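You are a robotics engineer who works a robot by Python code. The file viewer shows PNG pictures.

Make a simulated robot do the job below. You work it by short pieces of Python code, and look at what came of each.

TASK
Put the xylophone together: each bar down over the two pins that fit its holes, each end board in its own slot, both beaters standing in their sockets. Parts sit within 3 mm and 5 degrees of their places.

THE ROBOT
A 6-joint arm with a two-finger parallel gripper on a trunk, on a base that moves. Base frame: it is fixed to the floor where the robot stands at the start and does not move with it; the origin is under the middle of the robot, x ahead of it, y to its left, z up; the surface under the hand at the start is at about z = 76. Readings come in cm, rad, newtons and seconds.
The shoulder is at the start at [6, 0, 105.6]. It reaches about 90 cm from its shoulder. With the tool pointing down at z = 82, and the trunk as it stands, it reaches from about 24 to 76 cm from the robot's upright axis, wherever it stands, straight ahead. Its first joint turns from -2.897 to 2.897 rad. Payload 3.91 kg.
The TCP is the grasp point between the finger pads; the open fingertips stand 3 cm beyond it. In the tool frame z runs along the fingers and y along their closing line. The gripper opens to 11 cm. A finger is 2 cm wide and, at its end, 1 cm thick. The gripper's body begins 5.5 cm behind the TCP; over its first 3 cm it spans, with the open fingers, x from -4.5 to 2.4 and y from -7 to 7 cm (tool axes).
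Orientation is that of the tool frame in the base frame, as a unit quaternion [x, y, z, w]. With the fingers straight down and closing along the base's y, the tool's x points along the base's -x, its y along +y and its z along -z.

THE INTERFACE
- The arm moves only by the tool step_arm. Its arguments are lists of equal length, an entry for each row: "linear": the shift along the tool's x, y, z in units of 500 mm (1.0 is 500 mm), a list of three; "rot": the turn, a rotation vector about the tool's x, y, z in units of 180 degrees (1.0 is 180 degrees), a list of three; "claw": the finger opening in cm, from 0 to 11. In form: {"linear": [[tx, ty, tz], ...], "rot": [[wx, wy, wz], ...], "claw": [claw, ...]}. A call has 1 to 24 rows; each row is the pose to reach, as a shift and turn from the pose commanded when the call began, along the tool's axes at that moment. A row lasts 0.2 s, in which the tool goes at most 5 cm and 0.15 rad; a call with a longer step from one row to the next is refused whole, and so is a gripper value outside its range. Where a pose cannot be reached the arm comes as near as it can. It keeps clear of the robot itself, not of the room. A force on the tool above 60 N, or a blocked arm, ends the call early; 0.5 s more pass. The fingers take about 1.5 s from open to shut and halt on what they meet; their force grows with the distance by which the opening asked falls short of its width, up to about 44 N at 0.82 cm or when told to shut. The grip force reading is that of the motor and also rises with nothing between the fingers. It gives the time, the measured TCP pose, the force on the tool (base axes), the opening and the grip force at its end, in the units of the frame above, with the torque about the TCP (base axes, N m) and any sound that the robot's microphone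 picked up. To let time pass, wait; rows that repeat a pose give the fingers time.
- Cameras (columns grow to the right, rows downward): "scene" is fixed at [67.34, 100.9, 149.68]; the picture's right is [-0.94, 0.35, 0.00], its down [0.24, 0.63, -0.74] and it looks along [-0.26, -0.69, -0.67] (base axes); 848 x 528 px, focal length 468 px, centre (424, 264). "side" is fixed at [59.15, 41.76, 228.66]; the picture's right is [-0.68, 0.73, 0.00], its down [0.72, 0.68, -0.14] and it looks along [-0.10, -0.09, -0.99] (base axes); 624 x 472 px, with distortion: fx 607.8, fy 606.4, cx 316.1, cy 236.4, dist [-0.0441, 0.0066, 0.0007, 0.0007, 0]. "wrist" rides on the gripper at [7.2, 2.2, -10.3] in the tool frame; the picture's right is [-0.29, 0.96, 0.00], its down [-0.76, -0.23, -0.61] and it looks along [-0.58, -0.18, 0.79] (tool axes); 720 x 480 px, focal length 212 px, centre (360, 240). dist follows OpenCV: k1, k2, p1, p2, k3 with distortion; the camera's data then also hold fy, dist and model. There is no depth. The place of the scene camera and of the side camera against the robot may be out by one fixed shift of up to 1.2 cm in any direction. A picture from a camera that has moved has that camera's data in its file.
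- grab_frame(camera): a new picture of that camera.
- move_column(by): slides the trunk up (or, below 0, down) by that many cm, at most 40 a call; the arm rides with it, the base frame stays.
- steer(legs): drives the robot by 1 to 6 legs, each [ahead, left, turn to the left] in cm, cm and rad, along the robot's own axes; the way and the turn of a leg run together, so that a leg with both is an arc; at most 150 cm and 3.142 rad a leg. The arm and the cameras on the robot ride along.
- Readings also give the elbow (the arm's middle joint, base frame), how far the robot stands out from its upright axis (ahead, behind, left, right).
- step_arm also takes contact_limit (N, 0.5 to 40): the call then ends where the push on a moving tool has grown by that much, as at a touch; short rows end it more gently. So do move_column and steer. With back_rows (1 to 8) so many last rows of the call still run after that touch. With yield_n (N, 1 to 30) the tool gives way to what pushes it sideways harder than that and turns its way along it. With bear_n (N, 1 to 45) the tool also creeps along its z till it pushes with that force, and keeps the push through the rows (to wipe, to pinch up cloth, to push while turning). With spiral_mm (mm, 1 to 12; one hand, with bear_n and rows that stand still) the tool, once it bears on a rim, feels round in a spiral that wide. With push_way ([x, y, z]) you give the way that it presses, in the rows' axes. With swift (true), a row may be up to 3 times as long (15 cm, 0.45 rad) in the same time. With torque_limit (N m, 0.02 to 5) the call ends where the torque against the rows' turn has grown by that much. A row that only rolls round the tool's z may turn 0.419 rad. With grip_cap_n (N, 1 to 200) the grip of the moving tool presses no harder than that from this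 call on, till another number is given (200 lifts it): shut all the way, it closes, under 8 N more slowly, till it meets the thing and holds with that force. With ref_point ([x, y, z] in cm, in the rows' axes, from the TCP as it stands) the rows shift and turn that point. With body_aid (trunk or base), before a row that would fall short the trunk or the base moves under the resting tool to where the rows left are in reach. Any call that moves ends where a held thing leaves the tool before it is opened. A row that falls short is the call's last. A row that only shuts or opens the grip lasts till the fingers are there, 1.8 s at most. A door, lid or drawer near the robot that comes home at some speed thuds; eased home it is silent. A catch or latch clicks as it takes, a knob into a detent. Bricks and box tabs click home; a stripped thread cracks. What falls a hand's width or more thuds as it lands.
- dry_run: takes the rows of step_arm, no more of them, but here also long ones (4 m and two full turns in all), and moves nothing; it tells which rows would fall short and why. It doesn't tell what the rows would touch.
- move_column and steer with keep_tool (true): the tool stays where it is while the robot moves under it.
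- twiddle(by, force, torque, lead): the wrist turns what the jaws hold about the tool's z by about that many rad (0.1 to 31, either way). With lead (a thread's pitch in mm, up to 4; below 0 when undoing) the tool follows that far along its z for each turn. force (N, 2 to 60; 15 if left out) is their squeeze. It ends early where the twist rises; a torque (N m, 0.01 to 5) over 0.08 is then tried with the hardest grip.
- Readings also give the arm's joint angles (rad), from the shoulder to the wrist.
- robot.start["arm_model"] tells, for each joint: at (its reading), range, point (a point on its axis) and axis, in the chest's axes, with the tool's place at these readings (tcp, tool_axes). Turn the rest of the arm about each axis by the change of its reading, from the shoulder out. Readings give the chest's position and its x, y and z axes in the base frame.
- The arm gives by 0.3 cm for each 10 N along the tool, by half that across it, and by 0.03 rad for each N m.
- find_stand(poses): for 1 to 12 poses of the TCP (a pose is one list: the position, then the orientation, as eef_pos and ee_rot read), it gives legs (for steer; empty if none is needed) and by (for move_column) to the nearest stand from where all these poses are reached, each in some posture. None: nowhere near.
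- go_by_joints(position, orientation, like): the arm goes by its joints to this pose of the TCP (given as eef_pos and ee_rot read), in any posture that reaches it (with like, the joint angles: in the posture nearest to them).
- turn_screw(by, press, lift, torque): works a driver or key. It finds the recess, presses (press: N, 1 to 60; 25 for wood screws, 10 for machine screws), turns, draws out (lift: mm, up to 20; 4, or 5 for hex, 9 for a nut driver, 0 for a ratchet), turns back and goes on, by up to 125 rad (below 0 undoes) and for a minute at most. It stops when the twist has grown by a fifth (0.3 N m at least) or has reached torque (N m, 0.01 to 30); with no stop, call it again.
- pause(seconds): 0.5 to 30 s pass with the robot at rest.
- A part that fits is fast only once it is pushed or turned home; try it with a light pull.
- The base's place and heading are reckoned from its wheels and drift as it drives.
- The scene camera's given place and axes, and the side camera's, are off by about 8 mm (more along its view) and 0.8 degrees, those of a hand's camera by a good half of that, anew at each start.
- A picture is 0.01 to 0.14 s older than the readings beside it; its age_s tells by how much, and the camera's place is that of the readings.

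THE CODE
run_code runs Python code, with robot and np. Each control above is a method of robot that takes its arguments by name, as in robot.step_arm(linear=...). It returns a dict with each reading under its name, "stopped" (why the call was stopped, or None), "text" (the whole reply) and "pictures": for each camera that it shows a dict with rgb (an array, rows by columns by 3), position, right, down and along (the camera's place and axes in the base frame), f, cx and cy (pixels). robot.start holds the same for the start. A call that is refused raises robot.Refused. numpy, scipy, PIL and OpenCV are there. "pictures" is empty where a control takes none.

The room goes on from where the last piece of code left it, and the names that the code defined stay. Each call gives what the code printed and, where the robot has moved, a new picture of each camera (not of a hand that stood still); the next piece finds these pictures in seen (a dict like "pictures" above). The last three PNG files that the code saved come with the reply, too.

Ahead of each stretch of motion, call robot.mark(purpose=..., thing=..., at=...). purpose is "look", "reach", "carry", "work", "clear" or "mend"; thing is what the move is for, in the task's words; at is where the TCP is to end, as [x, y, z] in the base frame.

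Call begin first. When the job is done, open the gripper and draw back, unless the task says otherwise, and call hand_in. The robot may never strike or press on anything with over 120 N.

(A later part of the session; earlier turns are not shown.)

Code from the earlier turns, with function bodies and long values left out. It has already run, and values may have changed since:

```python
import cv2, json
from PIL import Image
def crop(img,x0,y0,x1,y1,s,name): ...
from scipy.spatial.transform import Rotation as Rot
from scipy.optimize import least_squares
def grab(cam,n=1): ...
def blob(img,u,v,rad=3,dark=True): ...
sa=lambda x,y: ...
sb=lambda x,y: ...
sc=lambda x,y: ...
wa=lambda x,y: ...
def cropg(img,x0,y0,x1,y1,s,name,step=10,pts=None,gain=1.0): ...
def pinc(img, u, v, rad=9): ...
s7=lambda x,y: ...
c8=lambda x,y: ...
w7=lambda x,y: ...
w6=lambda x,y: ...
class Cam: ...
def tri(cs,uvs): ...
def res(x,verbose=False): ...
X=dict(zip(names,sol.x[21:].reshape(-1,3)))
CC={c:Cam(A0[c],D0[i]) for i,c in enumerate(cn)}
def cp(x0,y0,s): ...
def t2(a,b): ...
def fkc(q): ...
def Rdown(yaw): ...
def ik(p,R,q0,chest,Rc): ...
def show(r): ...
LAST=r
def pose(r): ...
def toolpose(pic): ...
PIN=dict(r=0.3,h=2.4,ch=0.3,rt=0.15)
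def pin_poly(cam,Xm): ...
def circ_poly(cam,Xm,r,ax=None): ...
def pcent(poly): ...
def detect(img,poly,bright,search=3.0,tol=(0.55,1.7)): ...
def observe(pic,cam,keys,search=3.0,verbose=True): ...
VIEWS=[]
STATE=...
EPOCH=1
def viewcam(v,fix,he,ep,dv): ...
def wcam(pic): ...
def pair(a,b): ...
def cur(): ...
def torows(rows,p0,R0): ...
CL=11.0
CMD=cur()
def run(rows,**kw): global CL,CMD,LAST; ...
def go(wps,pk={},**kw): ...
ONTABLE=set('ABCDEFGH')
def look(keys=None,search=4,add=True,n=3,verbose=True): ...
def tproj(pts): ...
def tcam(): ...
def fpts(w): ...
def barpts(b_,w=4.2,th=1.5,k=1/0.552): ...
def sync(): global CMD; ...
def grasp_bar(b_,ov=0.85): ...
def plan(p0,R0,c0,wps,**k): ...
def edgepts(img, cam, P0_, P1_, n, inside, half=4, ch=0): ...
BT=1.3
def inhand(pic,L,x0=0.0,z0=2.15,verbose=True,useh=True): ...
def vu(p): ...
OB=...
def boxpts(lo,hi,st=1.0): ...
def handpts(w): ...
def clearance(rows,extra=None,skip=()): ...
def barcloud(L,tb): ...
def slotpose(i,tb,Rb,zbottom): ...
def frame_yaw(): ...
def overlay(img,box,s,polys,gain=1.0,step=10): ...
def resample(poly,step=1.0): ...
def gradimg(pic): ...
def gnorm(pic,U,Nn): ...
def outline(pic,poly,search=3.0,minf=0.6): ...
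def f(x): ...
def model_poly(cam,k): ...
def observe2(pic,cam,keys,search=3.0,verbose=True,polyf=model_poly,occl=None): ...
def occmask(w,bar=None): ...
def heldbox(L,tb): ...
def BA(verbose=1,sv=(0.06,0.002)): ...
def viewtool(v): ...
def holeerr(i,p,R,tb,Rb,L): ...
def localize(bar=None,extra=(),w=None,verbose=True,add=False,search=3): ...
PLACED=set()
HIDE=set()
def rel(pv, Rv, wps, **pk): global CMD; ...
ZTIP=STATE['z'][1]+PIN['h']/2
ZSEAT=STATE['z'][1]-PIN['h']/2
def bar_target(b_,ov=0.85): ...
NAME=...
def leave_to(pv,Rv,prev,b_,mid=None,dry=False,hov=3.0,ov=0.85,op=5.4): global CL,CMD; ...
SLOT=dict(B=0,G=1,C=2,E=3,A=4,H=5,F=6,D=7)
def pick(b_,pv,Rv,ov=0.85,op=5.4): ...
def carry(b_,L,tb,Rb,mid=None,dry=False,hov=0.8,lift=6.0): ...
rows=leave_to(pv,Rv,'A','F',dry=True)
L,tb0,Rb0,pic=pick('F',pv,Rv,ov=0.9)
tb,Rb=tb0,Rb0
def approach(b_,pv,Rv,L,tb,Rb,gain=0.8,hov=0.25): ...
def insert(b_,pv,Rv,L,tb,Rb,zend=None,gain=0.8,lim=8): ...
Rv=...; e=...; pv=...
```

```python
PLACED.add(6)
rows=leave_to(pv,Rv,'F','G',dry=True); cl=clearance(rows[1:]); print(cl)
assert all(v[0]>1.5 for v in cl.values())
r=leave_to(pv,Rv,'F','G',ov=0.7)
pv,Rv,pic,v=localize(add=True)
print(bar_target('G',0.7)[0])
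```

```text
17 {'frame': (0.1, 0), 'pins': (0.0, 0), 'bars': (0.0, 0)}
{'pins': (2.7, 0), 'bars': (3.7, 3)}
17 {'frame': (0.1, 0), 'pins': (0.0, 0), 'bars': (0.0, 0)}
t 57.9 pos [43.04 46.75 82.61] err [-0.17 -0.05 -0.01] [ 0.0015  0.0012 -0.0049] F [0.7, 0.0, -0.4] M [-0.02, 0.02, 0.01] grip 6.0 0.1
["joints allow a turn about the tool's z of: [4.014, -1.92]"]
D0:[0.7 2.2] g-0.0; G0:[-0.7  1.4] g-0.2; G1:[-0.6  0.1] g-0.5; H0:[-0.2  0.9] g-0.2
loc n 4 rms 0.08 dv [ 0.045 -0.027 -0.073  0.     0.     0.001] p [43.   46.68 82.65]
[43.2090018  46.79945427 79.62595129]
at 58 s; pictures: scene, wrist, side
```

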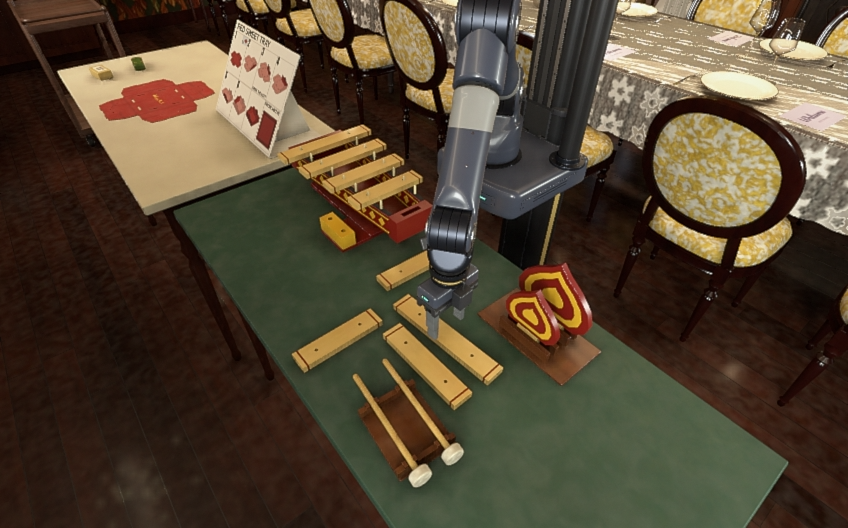

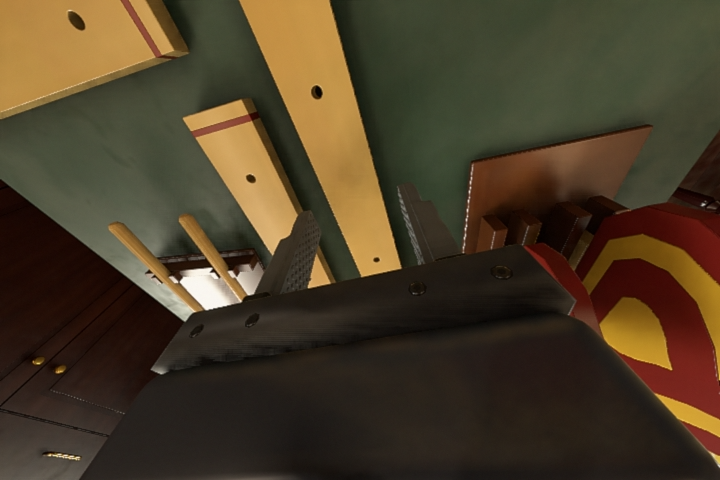

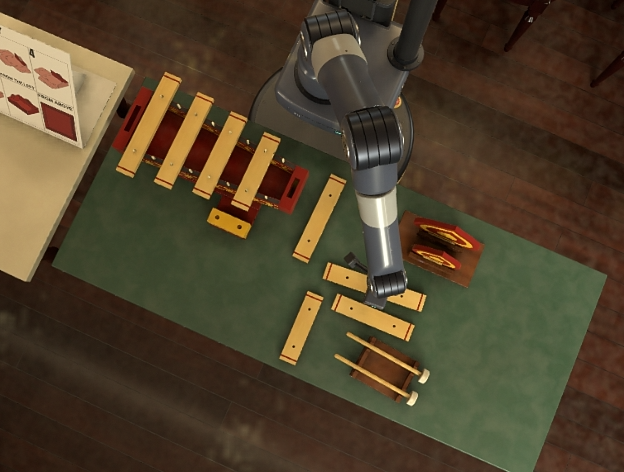

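```python
from scipy.spatial.transform import Slerp
def _plan0(p0,R0,c0,wps,vmax=4.6,wmax=0.14,rad=6.0,ease=1.5,soft=None):
    P=[np.array(p0,float)]+[np.array(w[0],float) for w in wps]
    Rs=[R0]+[w[1] for w in wps]; Cs=[c0]+[w[2] for w in wps]
    L=np.concatenate([[0],np.cumsum([max(np.linalg.norm(P[i+1]-P[i]),1e-3) for i in range(len(P)-1)])])
    s=np.linspace(0,L[-1],600); Q=np.stack([np.interp(s,L,np.array(P)[:,j]) for j in range(3)],1)
    for i in range(1,len(P)-1):
        d=min(rad,0.5*(L[i]-L[i-1]),0.5*(L[i+1]-L[i])); m=np.abs(s-L[i])<d
        a=P[i]+(P[i-1]-P[i])*d/(L[i]-L[i-1]); b=P[i]+(P[i+1]-P[i])*d/(L[i+1]-L[i]); t=((s[m]-L[i]+d)/(2*d))[:,None]
        Q[m]=(1-t)**2*a+2*t*(1-t)*P[i]+t*t*b
    if Rs[-1] is None: Rs[-1]=[r for r in Rs if r is not None][-1]
    if Cs[-1] is None: Cs[-1]=[r for r in Cs if r is not None][-1]
    ir=[i for i in range(len(P)) if Rs[i] is not None]; ic=[i for i in range(len(P)) if Cs[i] is not None]
    RR=Slerp(L[ir],Rot.from_matrix(np.array([Rs[i] for i in ir])))(np.clip(s,0,L[-1])); CCl=np.interp(s,L[ic],[Cs[i] for i in ic])
    if soft is None: soft=vmax>3
    vl=np.minimum(vmax,0.8+0.42*(L[-1]-s[1:])) if soft else vmax
    dt=np.maximum(np.linalg.norm(np.diff(Q,axis=0),axis=1)/vl,(RR[1:]*RR[:-1].inv()).magnitude()/wmax)+1e-9
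    T=np.concatenate([[0],np.cumsum(dt)])
    n=int(np.ceil(T[-1]+ease)); tt=np.linspace(0,n,400); e=min(ease,n/2)+1e-6
    vv=np.minimum(1,np.minimum(tt,n-tt)/e); S_=np.concatenate([[0],np.cumsum((vv[1:]+vv[:-1])/2)]); S_*=T[-1]/S_[-1]
    si=np.interp(np.interp(np.arange(1,n+1),tt,S_),T,s)
    sl=Slerp(s,RR)
    return [(np.array([np.interp(x,s,Q[:,j]) for j in range(3)]),sl(min(x,s[-1])).as_matrix(),float(np.interp(x,s,CCl))) for x in si]
def pick(b_,pv,Rv,ov=0.85,op=5.4):
    global CMD
    pg,Rg=bar_target(b_,ov); pc=pg.copy(); pc[:2]=pv[:2]+0.7*(pg-pv)[:2]
    rows=rel(pv,Rv,[(pc,Rg,op)],vmax=1.6,ease=1)
    rows+=[(pc,Rg,3.2)]
    r=run(rows); ONTABLE.discard(b_)
    L=pair(f'n{SLOT[b_]}',f'f{SLOT[b_]}')[2]; pic,_=grab('wrist',3)
    tb,Rb=inhand(pic,L,z0=2.95-ov)
    return L,tb,Rb,pic
def carry(b_,L,tb,Rb,mid=None,dry=False,hov=0.8,lift=6.0):
    i=SLOT[b_]; ph,Rh=slotpose(i,tb,Rb,ZTIP+hov); p0,R0=CMD
    d=ph-p0; d[2]=0; n=np.linalg.norm(d)
    wps=[(p0+[0,0,lift],R0,None)]+([(np.array(m[0],float),m[1],None) for m in mid] if mid else [(np.array([*(p0+d/n*min(7,0.2*n))[:2],95.5]),None,None)])+[(ph+[0,0,3.2],Rh,None),(ph,Rh,None)]
    rows=plan(p0,R0,CL,wps,vmax=4.7); cl=clearance([(p0,R0,4.2)]+[(a,b,4.2) for a,b,c in rows],barcloud(L,tb)); print(len(rows),cl)
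    if dry: return rows
    assert all(v[0]>=0.5 or v[1]==0 for v in cl.values()) and len(rows)<=24
    robot.mark(purpose="carry",thing=NAME[b_],at=slotpose(i,tb,Rb,ZSEAT+0.9)[0].round(2).tolist())
    run(rows)
    pv,Rv,pic,v=localize(heldbox(L,tb),add=True); t2_,R2_=inhand(pic,L,x0=tb[0],z0=tb[2])
    print('hole - pin tip (v,u,z)',holeerr(i,pv,Rv,tb,Rb,L))
    cropg(pic['rgb'],120,0,720,330,2.5,'a.png',step=20,pts=list(v['obs'].values()))
    return pv,Rv,t2_,R2_
L,tb,Rb,pic=pick('G',pv,Rv,ov=0.75)
assert abs(tb[0])<0.6 and abs(tb[1])<0.15 and 3.9<LAST['grip_width']<4.3 and tb[2]<2.45
pv,Rv,t2_,R2_=carry('G',L,tb,Rb,lift=6)
```

```text
t 59.4 pos [43.26 46.87 79.48] err [ 0.12  0.1  -0.1 ] [-0.0022  0.0028  0.0016] F [0.2, 0.3, 0.1] M [0.05, 0.03, -0.04] grip 4.13 40.7
["joints allow a turn about the tool's z of: [4.014, -1.92]"]
inhand [ 6.6400e-02  8.6000e-03  2.1364e+00 -9.4000e-03  1.6000e-03] edges [40, 29] holes [(1, [311.02, 91.4], 1.04)] rms 0.26 hole res [ 0.2  -0.04]
20 {'frame': (3.1, 19), 'pins': (0.6, 19), 'bars': (1.6, 19)}
t 64.4 pos [ 51.34 -15.23  92.11] err [0.63 0.2  0.13] [-0.0005 -0.0045  0.0065] F [0.8, 0.1, -1.4] M [-0.01, 0.02, 0.01] grip 4.13 39.7
["joints allow a turn about the tool's z of: [3.665, -2.094]"]
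D1:[-0.7  0.6]b; S1:[-0.9  1.1] g-0.3; n3:[-0.7  3.2] g-0.0; f3:[-0.5  1.3] g-0.0; f5:[-1.6  1.7] g0.1
loc n 5 rms 0.16 dv [-0.004 -0.084 -0.071  0.001  0.    -0.001] p [ 51.22 -15.23  92.11]
inhand [ 7.4000e-02  2.9600e-02  2.1656e+00 -7.1000e-03  1.0000e-03] edges [25, 29] holes [(1, [311.18, 91.08], 1.01)] rms 0.41 hole res [ 0.33 -0.05]
hole - pin tip (v,u,z) [array([ 0.562, -0.041,  0.911]), array([0.562, 0.063, 0.959])]
at 64 s; pictures: scene, wrist, side, a.png
```

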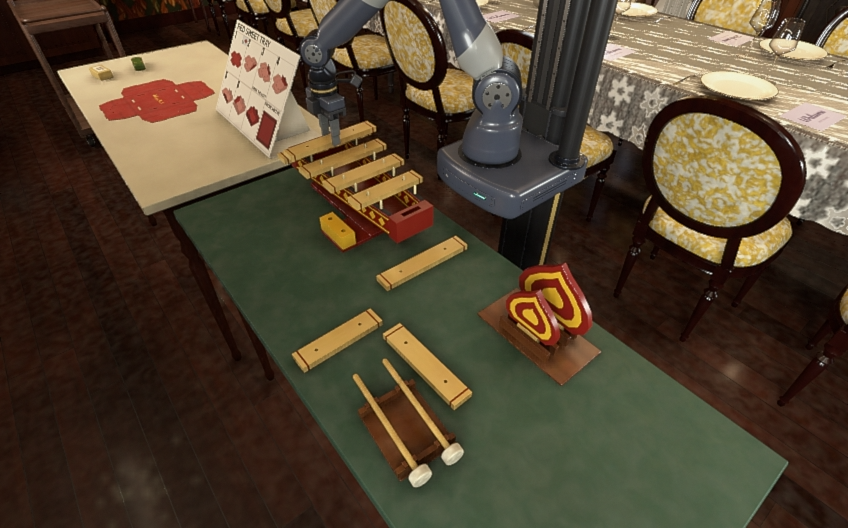

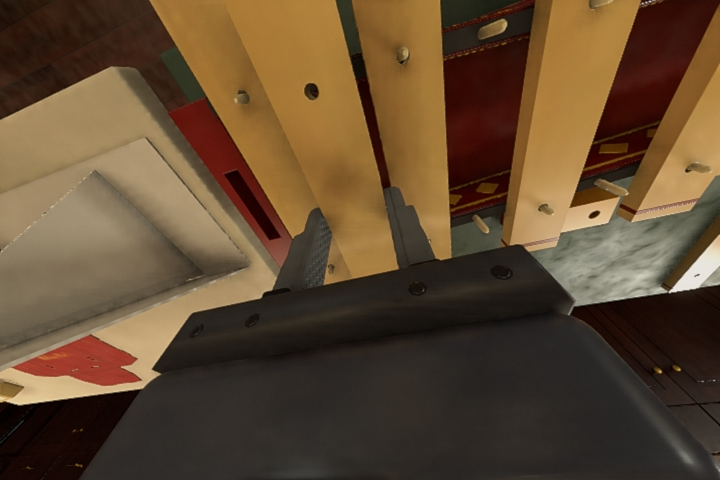

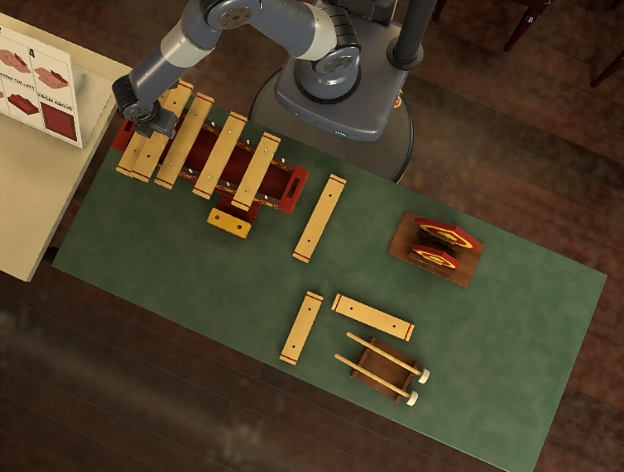

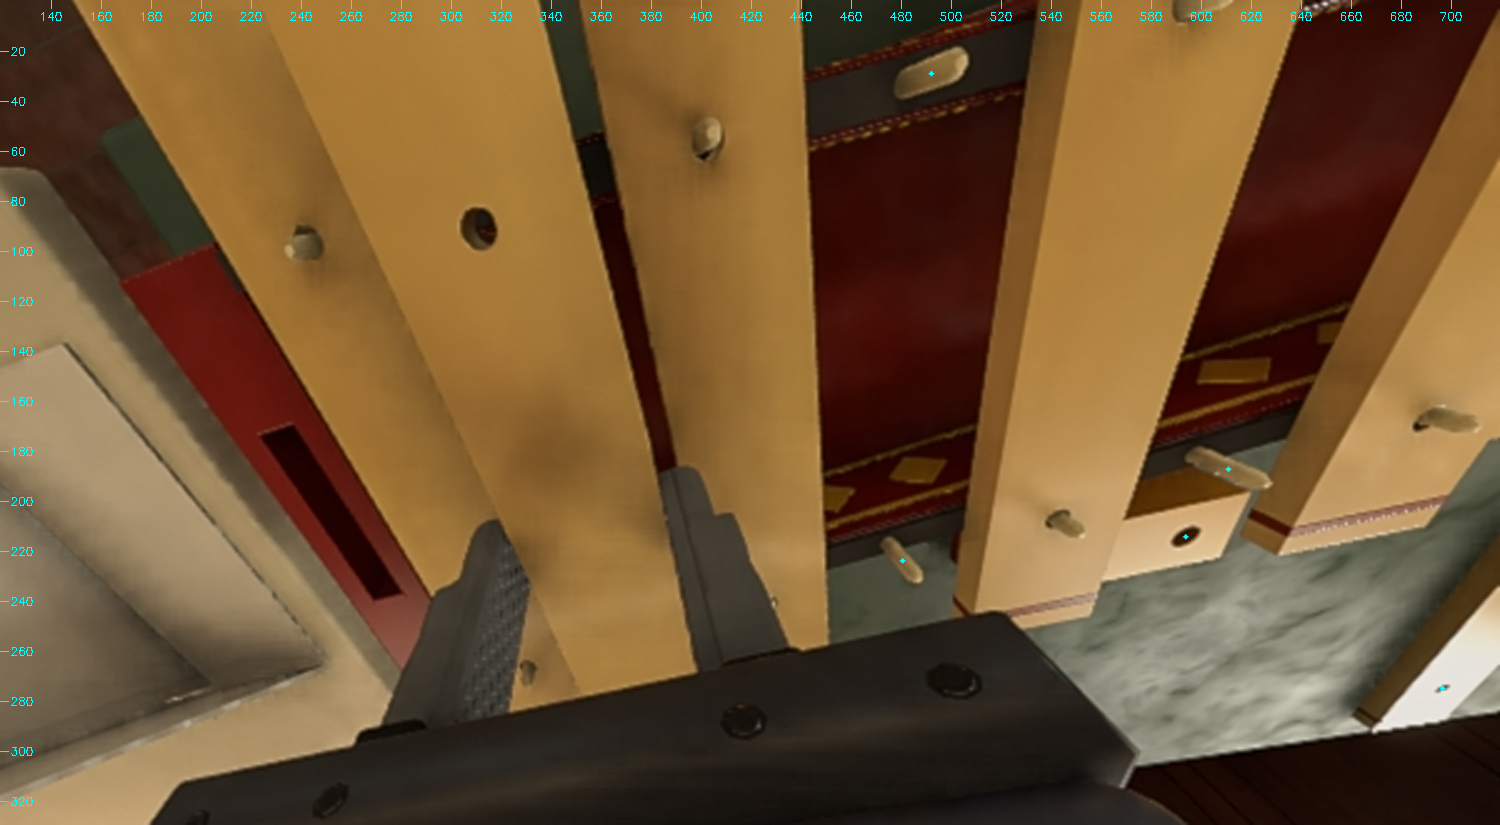

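```python
RT=Rv.copy()   # estimate of the orientation that is really commanded
def run(rows,**kw):
    global CMD,CL,LAST,RT
    while rows:
        part,rows=(rows,[]) if len(rows)<=24 else (rows[:24],rows[24:])
        p0,R0=CMD
        tr=[(p,R@R0.T@RT,c) for p,R,c in part]
        r=robot.step_arm(**torows(tr,p0,RT),**kw); LAST=r; CL=part[-1][2]
        if r['stopped']:
            CMD=cur(); print('STOPPED',r['stopped'][:70])
            j=int(np.argmin([np.linalg.norm(q[0]-CMD[0]) for q in part])); RT=tr[j][1]; CL=part[j][2]; break
        CMD=(part[-1][0],part[-1][1]); RT=tr[-1][1]
    p,R=cur(); dr=Rot.from_matrix(R@RT.T).as_rotvec()
    if not r['stopped'] and np.abs(r['moment']).max()<0.15: RT=Rot.from_rotvec(0.25*dr).as_matrix()@RT
    print('t',r['time'],'pos',p.round(2),'err',(p-CMD[0]).round(2),Rot.from_matrix(R@CMD[1].T).as_rotvec().round(4),'vsRT',dr.round(4),'F',r['ft_force'],'M',r['moment'],'grip',r['grip_width'],r['gripper_force'])
    ex=[l for l in r['text'].split('\n') if l.split(':')[0] not in ('time','eef_pos','ee_rot','ft_force','moment','grip_width','gripper_force','joint angles','elbow','trunk travel left (down, up)','robot x, y, heading','stands out','chest position','chest axes',"joints allow a turn about the tool's z of") and not l.startswith('stopped in')]
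    if ex: print(ex)
    return r
pv,Rv,e=approach('G',pv,Rv,L,tb,Rb,gain=0.9)
def zstop(tb): return ZSEAT+0.05+(STATE['fg'][1]-tb[2])+0.1
if np.abs(np.array(e)[:,:2]).max()<0.2:
    pv,Rv,e=insert('G',pv,Rv,L,tb,Rb,zend=zstop(tb),lim=6)
```

```text
t 65.3 pos [ 50.64 -15.31  91.21] err [-0.12  0.1  -0.22] [ 0.0039  0.0064 -0.0023] vsRT [ 0.0039  0.0064 -0.0023] F [-0.3, 1.1, -2.0] M [0.02, 0.03, 0.0] grip 4.13 40.0
loc n 5 rms 0.07 dv [-0.084  0.095 -0.058 -0.001  0.001 -0.001] p [ 50.69 -15.38  91.31]
hole - pin tip (v,u,z) [array([-0.019,  0.081,  0.173]), array([-0.019,  0.063,  0.112])]
t 66.7 pos [ 50.63 -15.26  89.68] err [-0.07  0.16 -0.07] [ 0.0018 -0.0008 -0.0011] vsRT [ 0.005   0.0035 -0.0018] F [0.8, 0.9, -0.9] M [0.02, -0.02, 0.06] grip 4.13 39.9
loc n 4 rms 0.1 dv [-0.079  0.07  -0.075 -0.    -0.001 -0.001] p [ 50.65 -15.35  89.78]
inhand [ 6.5500e-02  1.8400e-02  2.1381e+00 -5.8000e-03  1.8000e-03] edges [40, 29] holes [] rms 0.21 hole res []
hole - pin tip (v,u,z) [array([-0.024,  0.1  , -1.397]), array([-0.024,  0.092, -1.378])] seat at -2.38
at 67 s; pictures: scene, wrist, side, a.png
```

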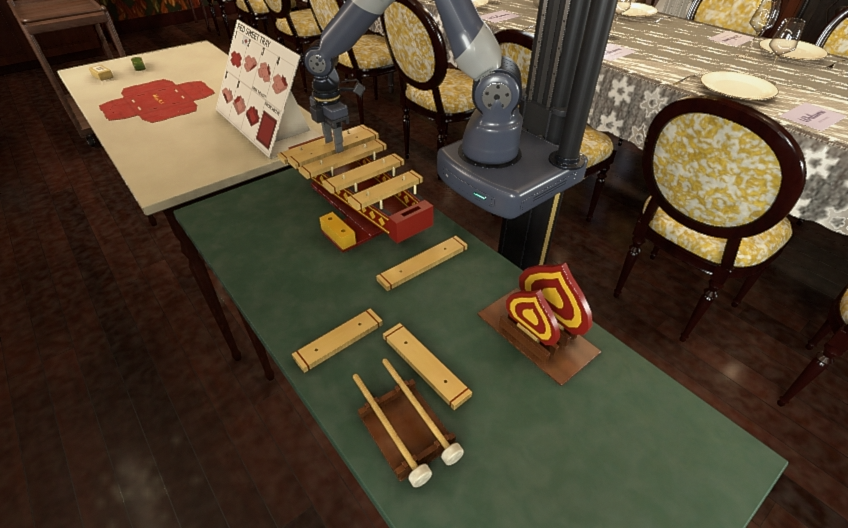

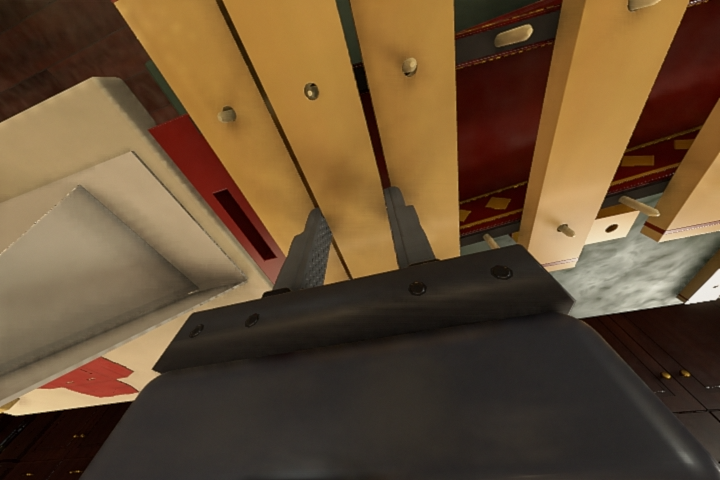

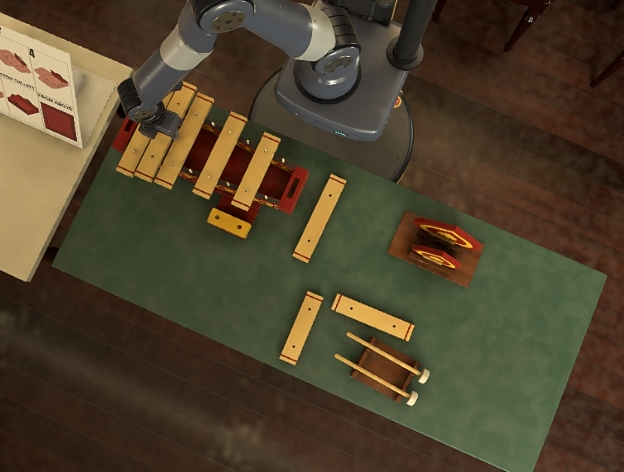

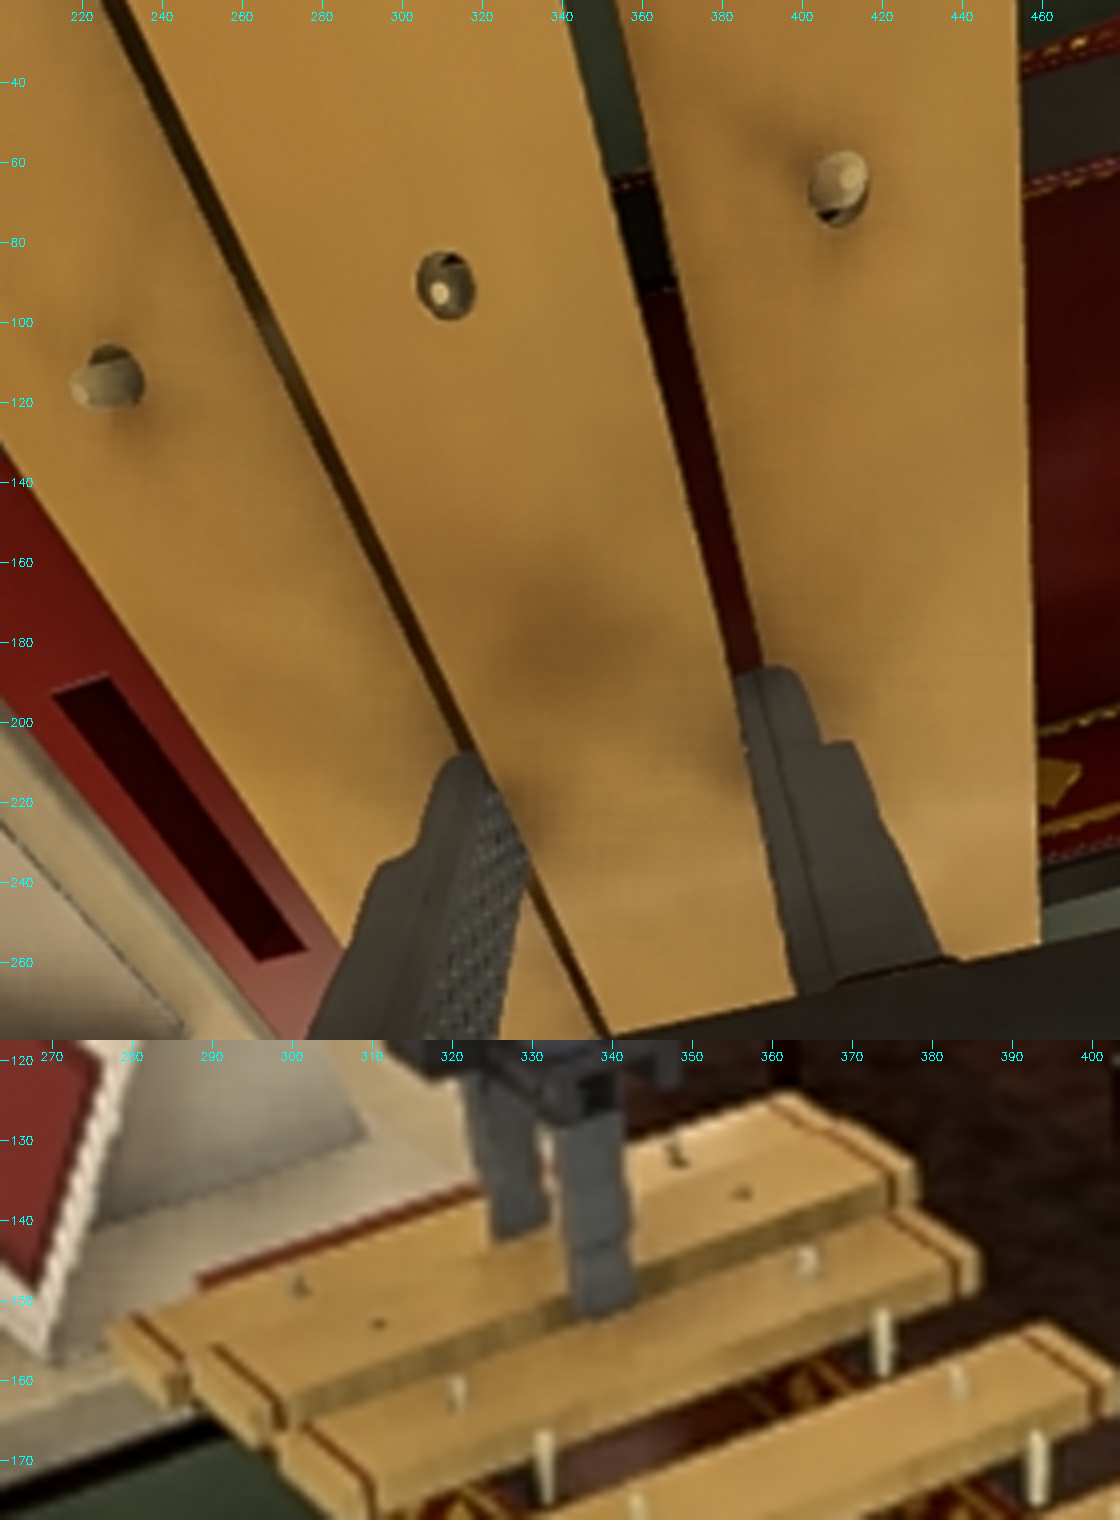

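```python
def release(b_,op=5.2):
    global CL,LAST
    robot.mark(purpose="clear",thing=NAME[b_],at=(CMD[0]+[0,0,6]).round(2).tolist())
    LAST=robot.step_arm(linear=[[0,0,0]],rot=[[0,0,0]],claw=[op]); CL=op; PLACED.add(SLOT[b_])
    print([l for l in LAST['text'].split('\n') if 'sound' in l or 'heard' in l or 'force' in l])
    i=SLOT[b_]; pic,_=grab('wrist',3)
    c1=cropg(pic['rgb'],200,20,480,280,4,None,step=20)
    pc,_=grab('scene',3); u=CC['scene'].proj(pair(f'n{i}',f'f{i}')[0]).astype(int); c2=cropg(pc['rgb'],u[0]-70,u[1]-30,u[0]+70,u[1]+30,8,None)
    Image.fromarray(np.vstack([c1,c2])).save('a.png')
    t_,R_=inhand(pic,L,x0=tb[0],z0=tb[2]+1,useh=False); print('bar top z',(pv+Rv@t_)[2].round(2),'seated',round(ZSEAT+BT,2))
release('G')
```

```text
['ft_force: [-1.1, 0.6, 2.0]', 'mean force: [-0.09, -0.45, 0.13]', 'gripper_force: 0.0']
inhand [ 9.0000e-02 -2.0000e-02  3.1021e+00 -6.9000e-03  5.0000e-04] edges [40, 30] holes [] rms 0.36 hole res []
bar top z 86.68 seated 86.65
at 67 s; pictures: scene, wrist, side, a.png
```

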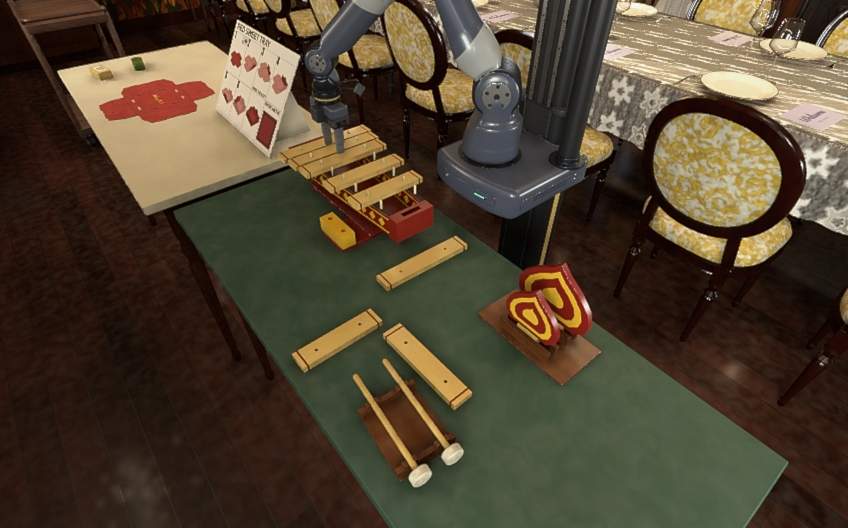

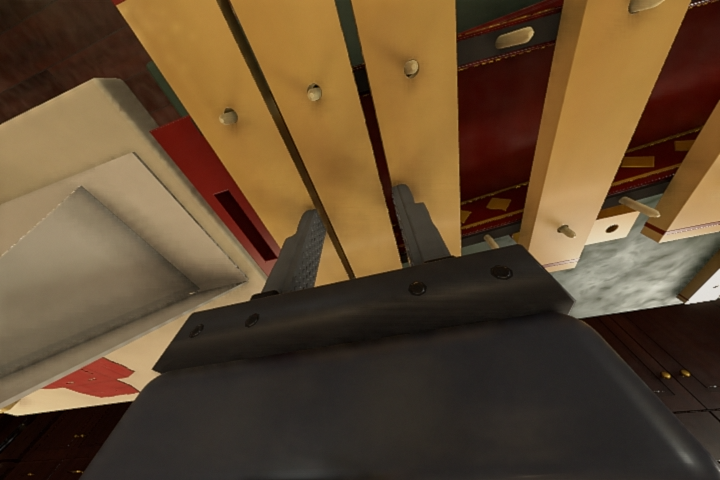

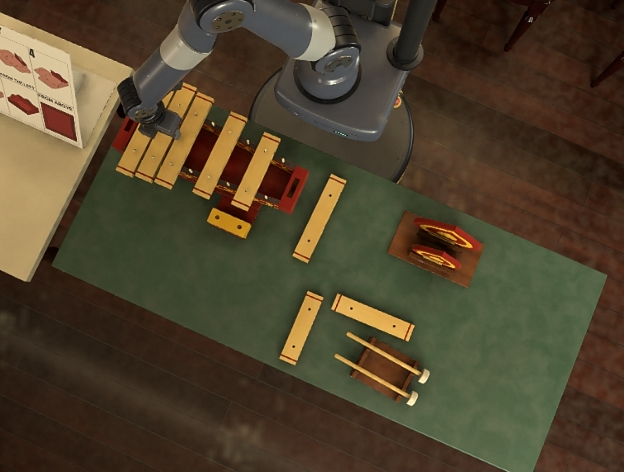

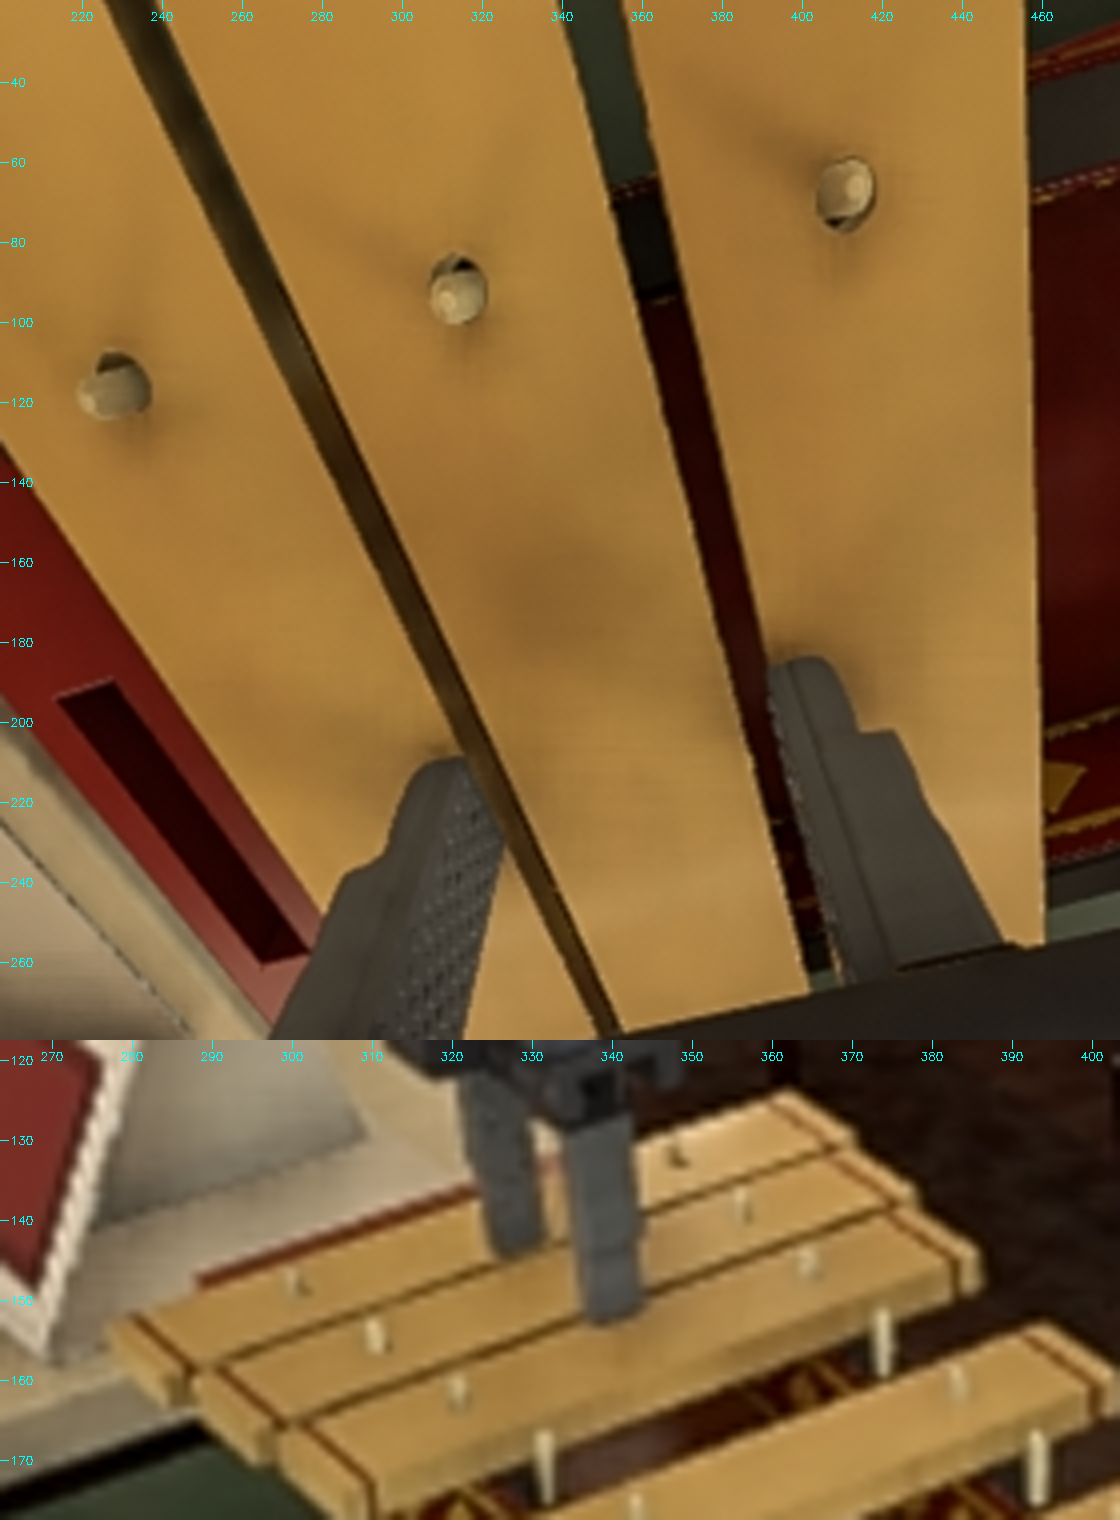

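```python
vF=[v for v in VIEWS if 'H0' in v['obs'] and 'n7' in v['obs'] and 'E0' in v['obs'] and v['cam']=='wrist'][0]
cF=viewcam(vF,STATE['fix'],STATE['he'],STATE['ep'],vF['dv']); a=cp(120,0,2.5)
print('end block corners',[vu(cF.onz(a(*q),85.01)).round(2) for q in [(1007,113),(958,513),(864,533),(865,163)]])
tc=tcam()
def onx(u,x): d=tc.ray(u); return tc.t+d*(x-tc.t[0])/d[0]
print('plate',[onx(u,2.4).round(1) for u in [(520,245),(190,313),(576,316),(152,372)]])
OB['frame']=((33.5,-43.5,76),(52.2,4.2,85.1))
def goto_bar(pv,Rv,b_,ov=0.75,hov=3.0,dry=False,zc=94.5):
    global CMD
    pg,Rg=bar_target(b_,ov)
    wps=[(np.array([pv[0],pv[1],zc]),Rv,CL),(np.array([pg[0],pg[1],93]),Rg,6.0),(pg+[0,0,hov],Rg,6.0)]
    rows=plan(pv,Rv,CL,wps,vmax=4.7); cl=clearance(rows[1:]); print(len(rows),cl)
    if dry: return rows
    assert all(v[0]>1.0 for v in cl.values())
    CMD=(pv,Rv); robot.mark(purpose="reach",thing=NAME[b_],at=pg.round(2).tolist()); run(rows)
    return localize(add=True)
pv,Rv,pic,v=localize(verbose=False)
pv,Rv,pic,v=goto_bar(pv,Rv,'E'); print(vu(bar_target('E',0.75)[0]),vu(pv))
```

```text
end block corners [array([37.46,  4.12, 85.01]), array([48.25,  4.15, 85.01]), array([48.14,  1.01, 85.01]), array([37.45,  0.99, 85.01])]
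plate [array([ 2.4,  5.4, -5.7]), array([ 2.4, -5.3, -5.7]), array([ 2.4,  5.2, -7.8]), array([ 2.4, -5.1, -7.6])]
loc n 3 rms 0.09 dv [-0.043  0.033 -0.046  0.    -0.    -0.001] p [ 50.57 -15.42  89.76]
16 {'frame': (2.0, 10), 'pins': (2.4, 6), 'bars': (3.4, 7)}
t 71.4 pos [39.85 25.1  82.42] err [ 0.09 -0.   -0.16] [-0.0077  0.0013  0.0003] vsRT [-0.0039  0.0022 -0.0011] F [0.7, 0.4, -0.8] M [0.01, 0.0, -0.01] grip 6.04 0.0
E0:[1.6 0.4] g-0.2; E1:[ 0.9 -0.2] g-0.3; H1:[ 0.5 -0.5] g-0.2
loc n 3 rms 0.05 dv [-0.083  0.009 -0.051 -0.    -0.001  0.001] p [39.83 25.01 82.47]
[45.75774504 10.83377656 79.57455521] [45.79026361 10.72193528 82.46656242]
at 71 s; pictures: scene, wrist, side
```

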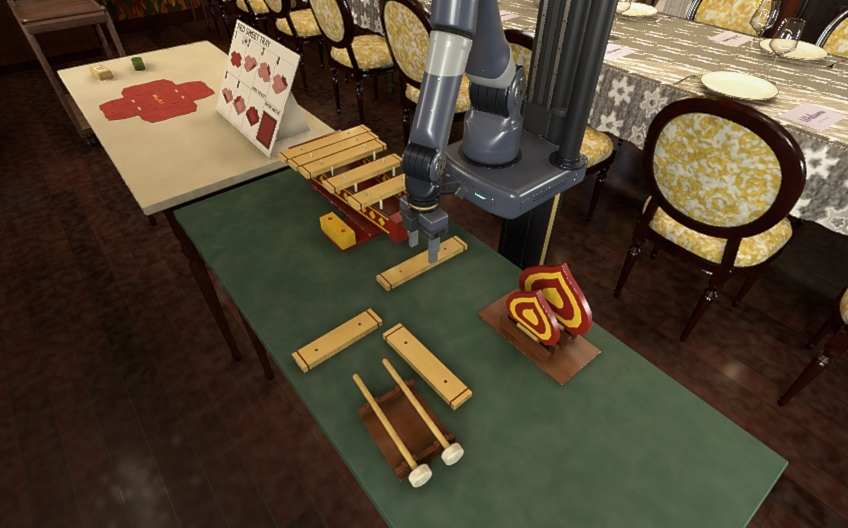

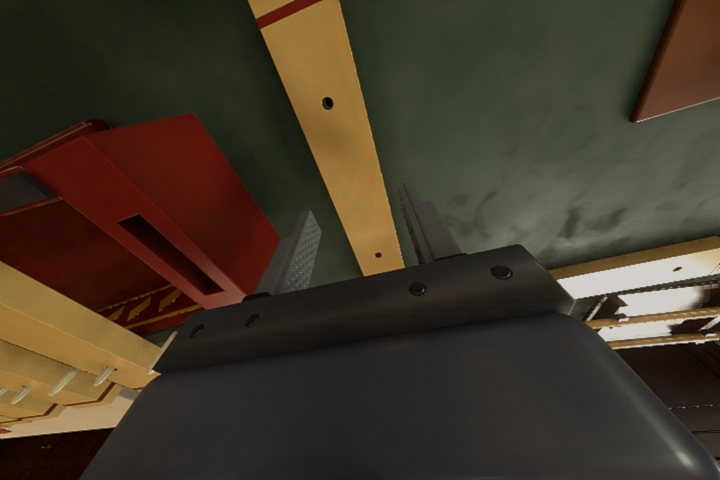

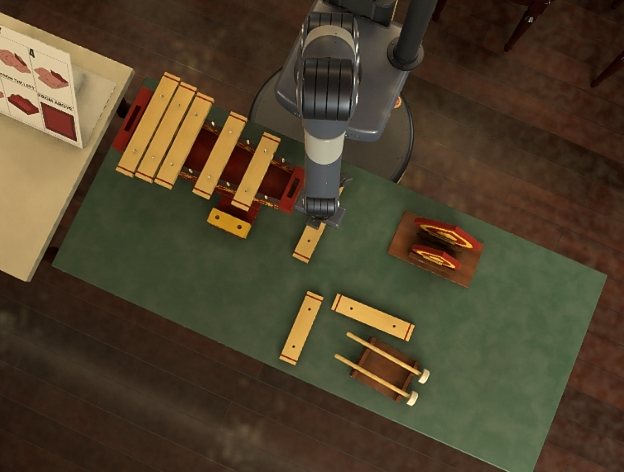

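```python
def lineedge(pic,a,b,search=2.5,trim=0.15,occl=None,minpk=4):
    d=b-a; ln=np.linalg.norm(d); d=d/ln; n=np.array([d[1],-d[0]])
    t=np.linspace(trim,1-trim,int(np.clip(ln,6,40))); Q=a+np.outer(t,b-a)
    ok=(Q[:,0]>5)&(Q[:,0]<714)&(Q[:,1]>5)&(Q[:,1]<474)
    if ok.mean()<0.7: return None
    Q=Q[ok]
    if occl is not None and occl[Q[:,1].astype(int),Q[:,0].astype(int)].any(): return None
    s=np.arange(-search,search+.01,0.1); G=gnorm(pic,Q[:,None]+s[None,:,None]*n,n[None,None]); i=G.argmax(1); pk=G.max(1)
    ok=(i>0)&(i<len(s)-1)&(pk>minpk)
    if ok.mean()<0.7: return None
    return (Q+s[i][:,None]*n)[ok]
def slotobs(pic,cam,pre,occl=None,search=2.5):
    ks=[pre+x for x in('no','ni','fi','fo')]
    if min(((X[k]-cam.t)@cam.R)[2] for k in ks)<4: return {}
    U=np.array([cam.proj(X[k]) for k in ks])
    if U.min()<4 or U[:,0].max()>715 or U[:,1].max()>475 or min(np.linalg.norm(U[0]-U[1]),np.linalg.norm(U[2]-U[3]))<5: return {}
    Ls=[None]*4
    for j in (1,3):
        e=lineedge(pic,U[j],U[(j+1)%4],search,0.12,occl)
        if e is None: return {}
        vx,vy,x0,y0=cv2.fitLine(e.astype(np.float32),cv2.DIST_HUBER,0.2,0.01,0.01)[:,0]; Ls[j]=np.array([vy,-vx,-(vy*x0-vx*y0)])
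        if np.median(np.abs(e@Ls[j][:2]+Ls[j][2]))>0.25: return {}
    for j in (0,2):
        e=lineedge(pic,U[j],U[j+1],search,0.28,occl)
        if e is None: return {}
        d=U[j+1]-U[j]; n=np.array([d[1],-d[0]])/np.linalg.norm(d); Ls[j]=np.array([n[0],n[1],-np.median(e@n)])
    o={}
    for j,k in enumerate(ks):
        h=np.cross(Ls[j-1],Ls[j]); o[k]=h[:2]/h[2]
    return o
def vcam(v): return viewcam(v,STATE['fix'],STATE['he'],STATE['ep'],v.get('dv',np.zeros(6)))
occ0=occmask(4.12,heldbox(15,np.array([0,0,2.1])))
for i,v in enumerate(VIEWS):
    if v['cam']!='wrist': continue
    c=vcam(v)
    for pre in 'LM':
        if i>3 and not any(k[0]=='n' for k in v['obs']): continue
        o=slotobs(v['pic'],c,pre,occmask(11) if i<4 else occ0)
        if o:
            print(i,pre,[(o[k]-c.proj(X[k])).round(1).tolist() for k in o]); v['obs'].update(o)
BA(0,sv=(0.07,0.002))
print(STATE)
for k in X:
    if k[0] in 'LMS': print(k,vu(X[k]).round(2))
ZTIP=STATE['z'][1]+PIN['h']/2; ZSEAT=STATE['z'][1]-PIN['h']/2
for i,v in enumerate(VIEWS):
    c=vcam(v); e={k:(c.proj(X[k])-u).round(1).tolist() for k,u in v['obs'].items() if np.abs(c.proj(X[k])-u).max()>0.6}
    if e: print(i,e)
```

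```text
2 L [[0.3, 0.4], [0.5, 0.2], [-0.2, -0.1], [-0.4, 0.1]]
3 L [[-0.1, 0.1], [0.2, 0.0], [-0.6, -0.2], [-0.7, -0.2]]
10 L [[-0.3, 0.5], [0.3, 0.3], [0.1, 0.1], [-0.9, 0.4]]
12 M [[0.7, -0.1], [-2.3, 0.9], [-0.3, 0.1], [0.1, -0.0]]
14 M [[0.5, -0.2], [-2.2, 0.8], [-0.4, 0.1], [-0.1, 0.0]]
15 M [[0.4, -0.1], [-2.2, 0.8], [-0.5, 0.1], [-0.1, 0.0]]
17 L [[-0.3, 0.6], [0.6, 0.3], [0.3, 0.1], [-0.9, 0.5]]
18 L [[-0.0, 0.4], [0.9, 0.1], [0.5, -0.1], [-0.8, 0.2]]
{'fix': {'side': array([-0.48893821, -0.49065003,  0.72321259, -0.00501974,  0.00419372,
        0.00157735]), 'scene': array([-0.16769897, -0.54256577,  0.96522523, -0.00629877, -0.00777858,
       -0.01234844])}, 'he': array([ 2.54718694e-01, -2.09135794e-02,  2.58070007e-01,  1.20811346e-04,
        4.46839014e-04,  2.64879824e-03]), 'ep': {0: array([-0.2062017 ,  0.00500067,  0.00215217])}, 'z': array([77.35862169, 86.50791359, 84.99134154, 80.57177069]), 'fg': array([0.2083966 , 2.95422002, 0.97952332])}
S0 [ 56.37 -12.02  80.57]
S1 [56.37 -6.02 80.57]
Lno [ 39.36 -41.28  84.99]
Lni [ 39.36 -40.01  84.99]
Lfo [ 46.47 -41.27  84.99]
Lfi [ 46.44 -39.97  84.99]
Mni [40.33  1.93 84.99]
Mno [40.29  3.24 84.99]
Mfi [45.44  1.92 84.99]
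Mfo [45.43  3.26 84.99]
1 {'Mfi': [-0.7, -0.1]}
at 71 s; pictures: none, as the robot has not moved
```

```python
SLOTS='LM'
def localize(bar=None,w=None,verbose=True,add=False,search=3):
    pic,_=grab('wrist',3); occ=occmask(LAST['grip_width'] if w is None else w,bar); c=wcam(pic)
    keys=[k for k in X if (k[0] in 'nf' and int(k[1]) not in PLACED and k not in HIDE) or (k[0]=='S' and k not in HIDE) or k[0] in ONTABLE]
    o=observe2(pic,c,keys,search,False,occl=occ)
    v=dict(cam='wrist',pic=pic,obs=o,epoch=EPOCH)
    def solve():
        P=np.array([X[k] for k in o]).reshape(-1,3); U=np.array(list(o.values())).reshape(-1,2); sg=np.array([0.3 if k[0] in 'LM' else 0.2 for k in o])[:,None]
        def f(d): return np.concatenate([((viewcam(v,None,STATE['he'],None,d).proj(P)-U)/sg).ravel(),d[:3]/0.07,d[3:]/0.002])
        so=least_squares(f,np.zeros(6),loss='soft_l1',f_scale=1.5); v['dv']=so.x; return so.fun[:-6].reshape(-1,2)*sg
    if o: solve()
    else: v['dv']=np.zeros(6)
    for pre in SLOTS: o.update(slotobs(pic,vcam(v),pre,occ,search=2.5 if len(o)>2 else 3.5))
    e=solve() if o else np.zeros((0,2))
    bad=[k for k,ee in zip(list(o),e) if np.abs(ee).max()>0.9]
    for k in bad: o.pop(k)
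    if bad and o: e=solve()
    if add and len(o)>=3: VIEWS.append(v)
    p,R=viewtool(v); print('loc',list(o),'bad',bad,'rms',np.sqrt((e**2).mean()).round(2) if len(e) else None,'dv',v['dv'].round(3),'p',p.round(2))
    return p,R,pic,v
pv,Rv,pic,v=localize()
L,tb,Rb,pic=pick('E',pv,Rv,ov=0.7)
assert abs(tb[0])<0.6 and abs(tb[1])<0.15 and 3.9<LAST['grip_width']<4.3 and tb[2]<2.5
pv,Rv,t2_,R2_=carry('E',L,tb,Rb,lift=8,mid=[([CMD[0][0],CMD[0][1],95.5],CMD[1])])
```

```text
loc ['E0', 'E1', 'H1', 'Mno', 'Mni', 'Mfi', 'Mfo'] bad [] rms 0.24 dv [-0.024  0.012 -0.029 -0.001 -0.001  0.001] p [39.85 25.06 82.45]
t 72.9 pos [39.91 25.38 79.71] err [0.11 0.25 0.09] [-0.0036 -0.0008  0.0029] vsRT [-0.007   0.0002  0.0004] F [0.3, -0.1, 0.1] M [0.01, -0.13, -0.02] grip 4.11 39.2
inhand [ 9.0700e-02  2.2300e-02  2.2596e+00  7.0000e-04 -1.0000e-03] edges [40, 29] holes [(1, [317.12, 107.67], 1.01)] rms 0.21 hole res [ 0.1  -0.03]
15 {'frame': (0.6, 0), 'pins': (0.6, 14), 'bars': (1.7, 14)}
t 76.9 pos [47.68 -6.13 91.93] err [ 0.07  0.21 -0.13] [ 0.0017 -0.0031 -0.0028] vsRT [ 0.0001 -0.0022 -0.0054] F [0.7, 0.3, -0.5] M [0.02, 0.01, 0.0] grip 4.13 38.5
loc ['D0', 'D1', 'S0', 'n5', 'f5', 'f7', 'Lno', 'Lni', 'Lfi', 'Lfo'] bad [] rms 0.18 dv [-0.122  0.007 -0.08  -0.    -0.001  0.   ] p [47.64 -6.27 92.  ]
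inhand [ 0.0716  0.0435  2.2835 -0.0034 -0.0037] edges [23, 29] holes [(1, [316.97, 107.99], 1.04)] rms 0.66 hole res [ 0.63 -0.06]
hole - pin tip (v,u,z) [array([0.073, 0.083, 0.707]), array([0.073, 0.045, 0.761])]
at 77 s; pictures: scene, wrist, side, a.png
```

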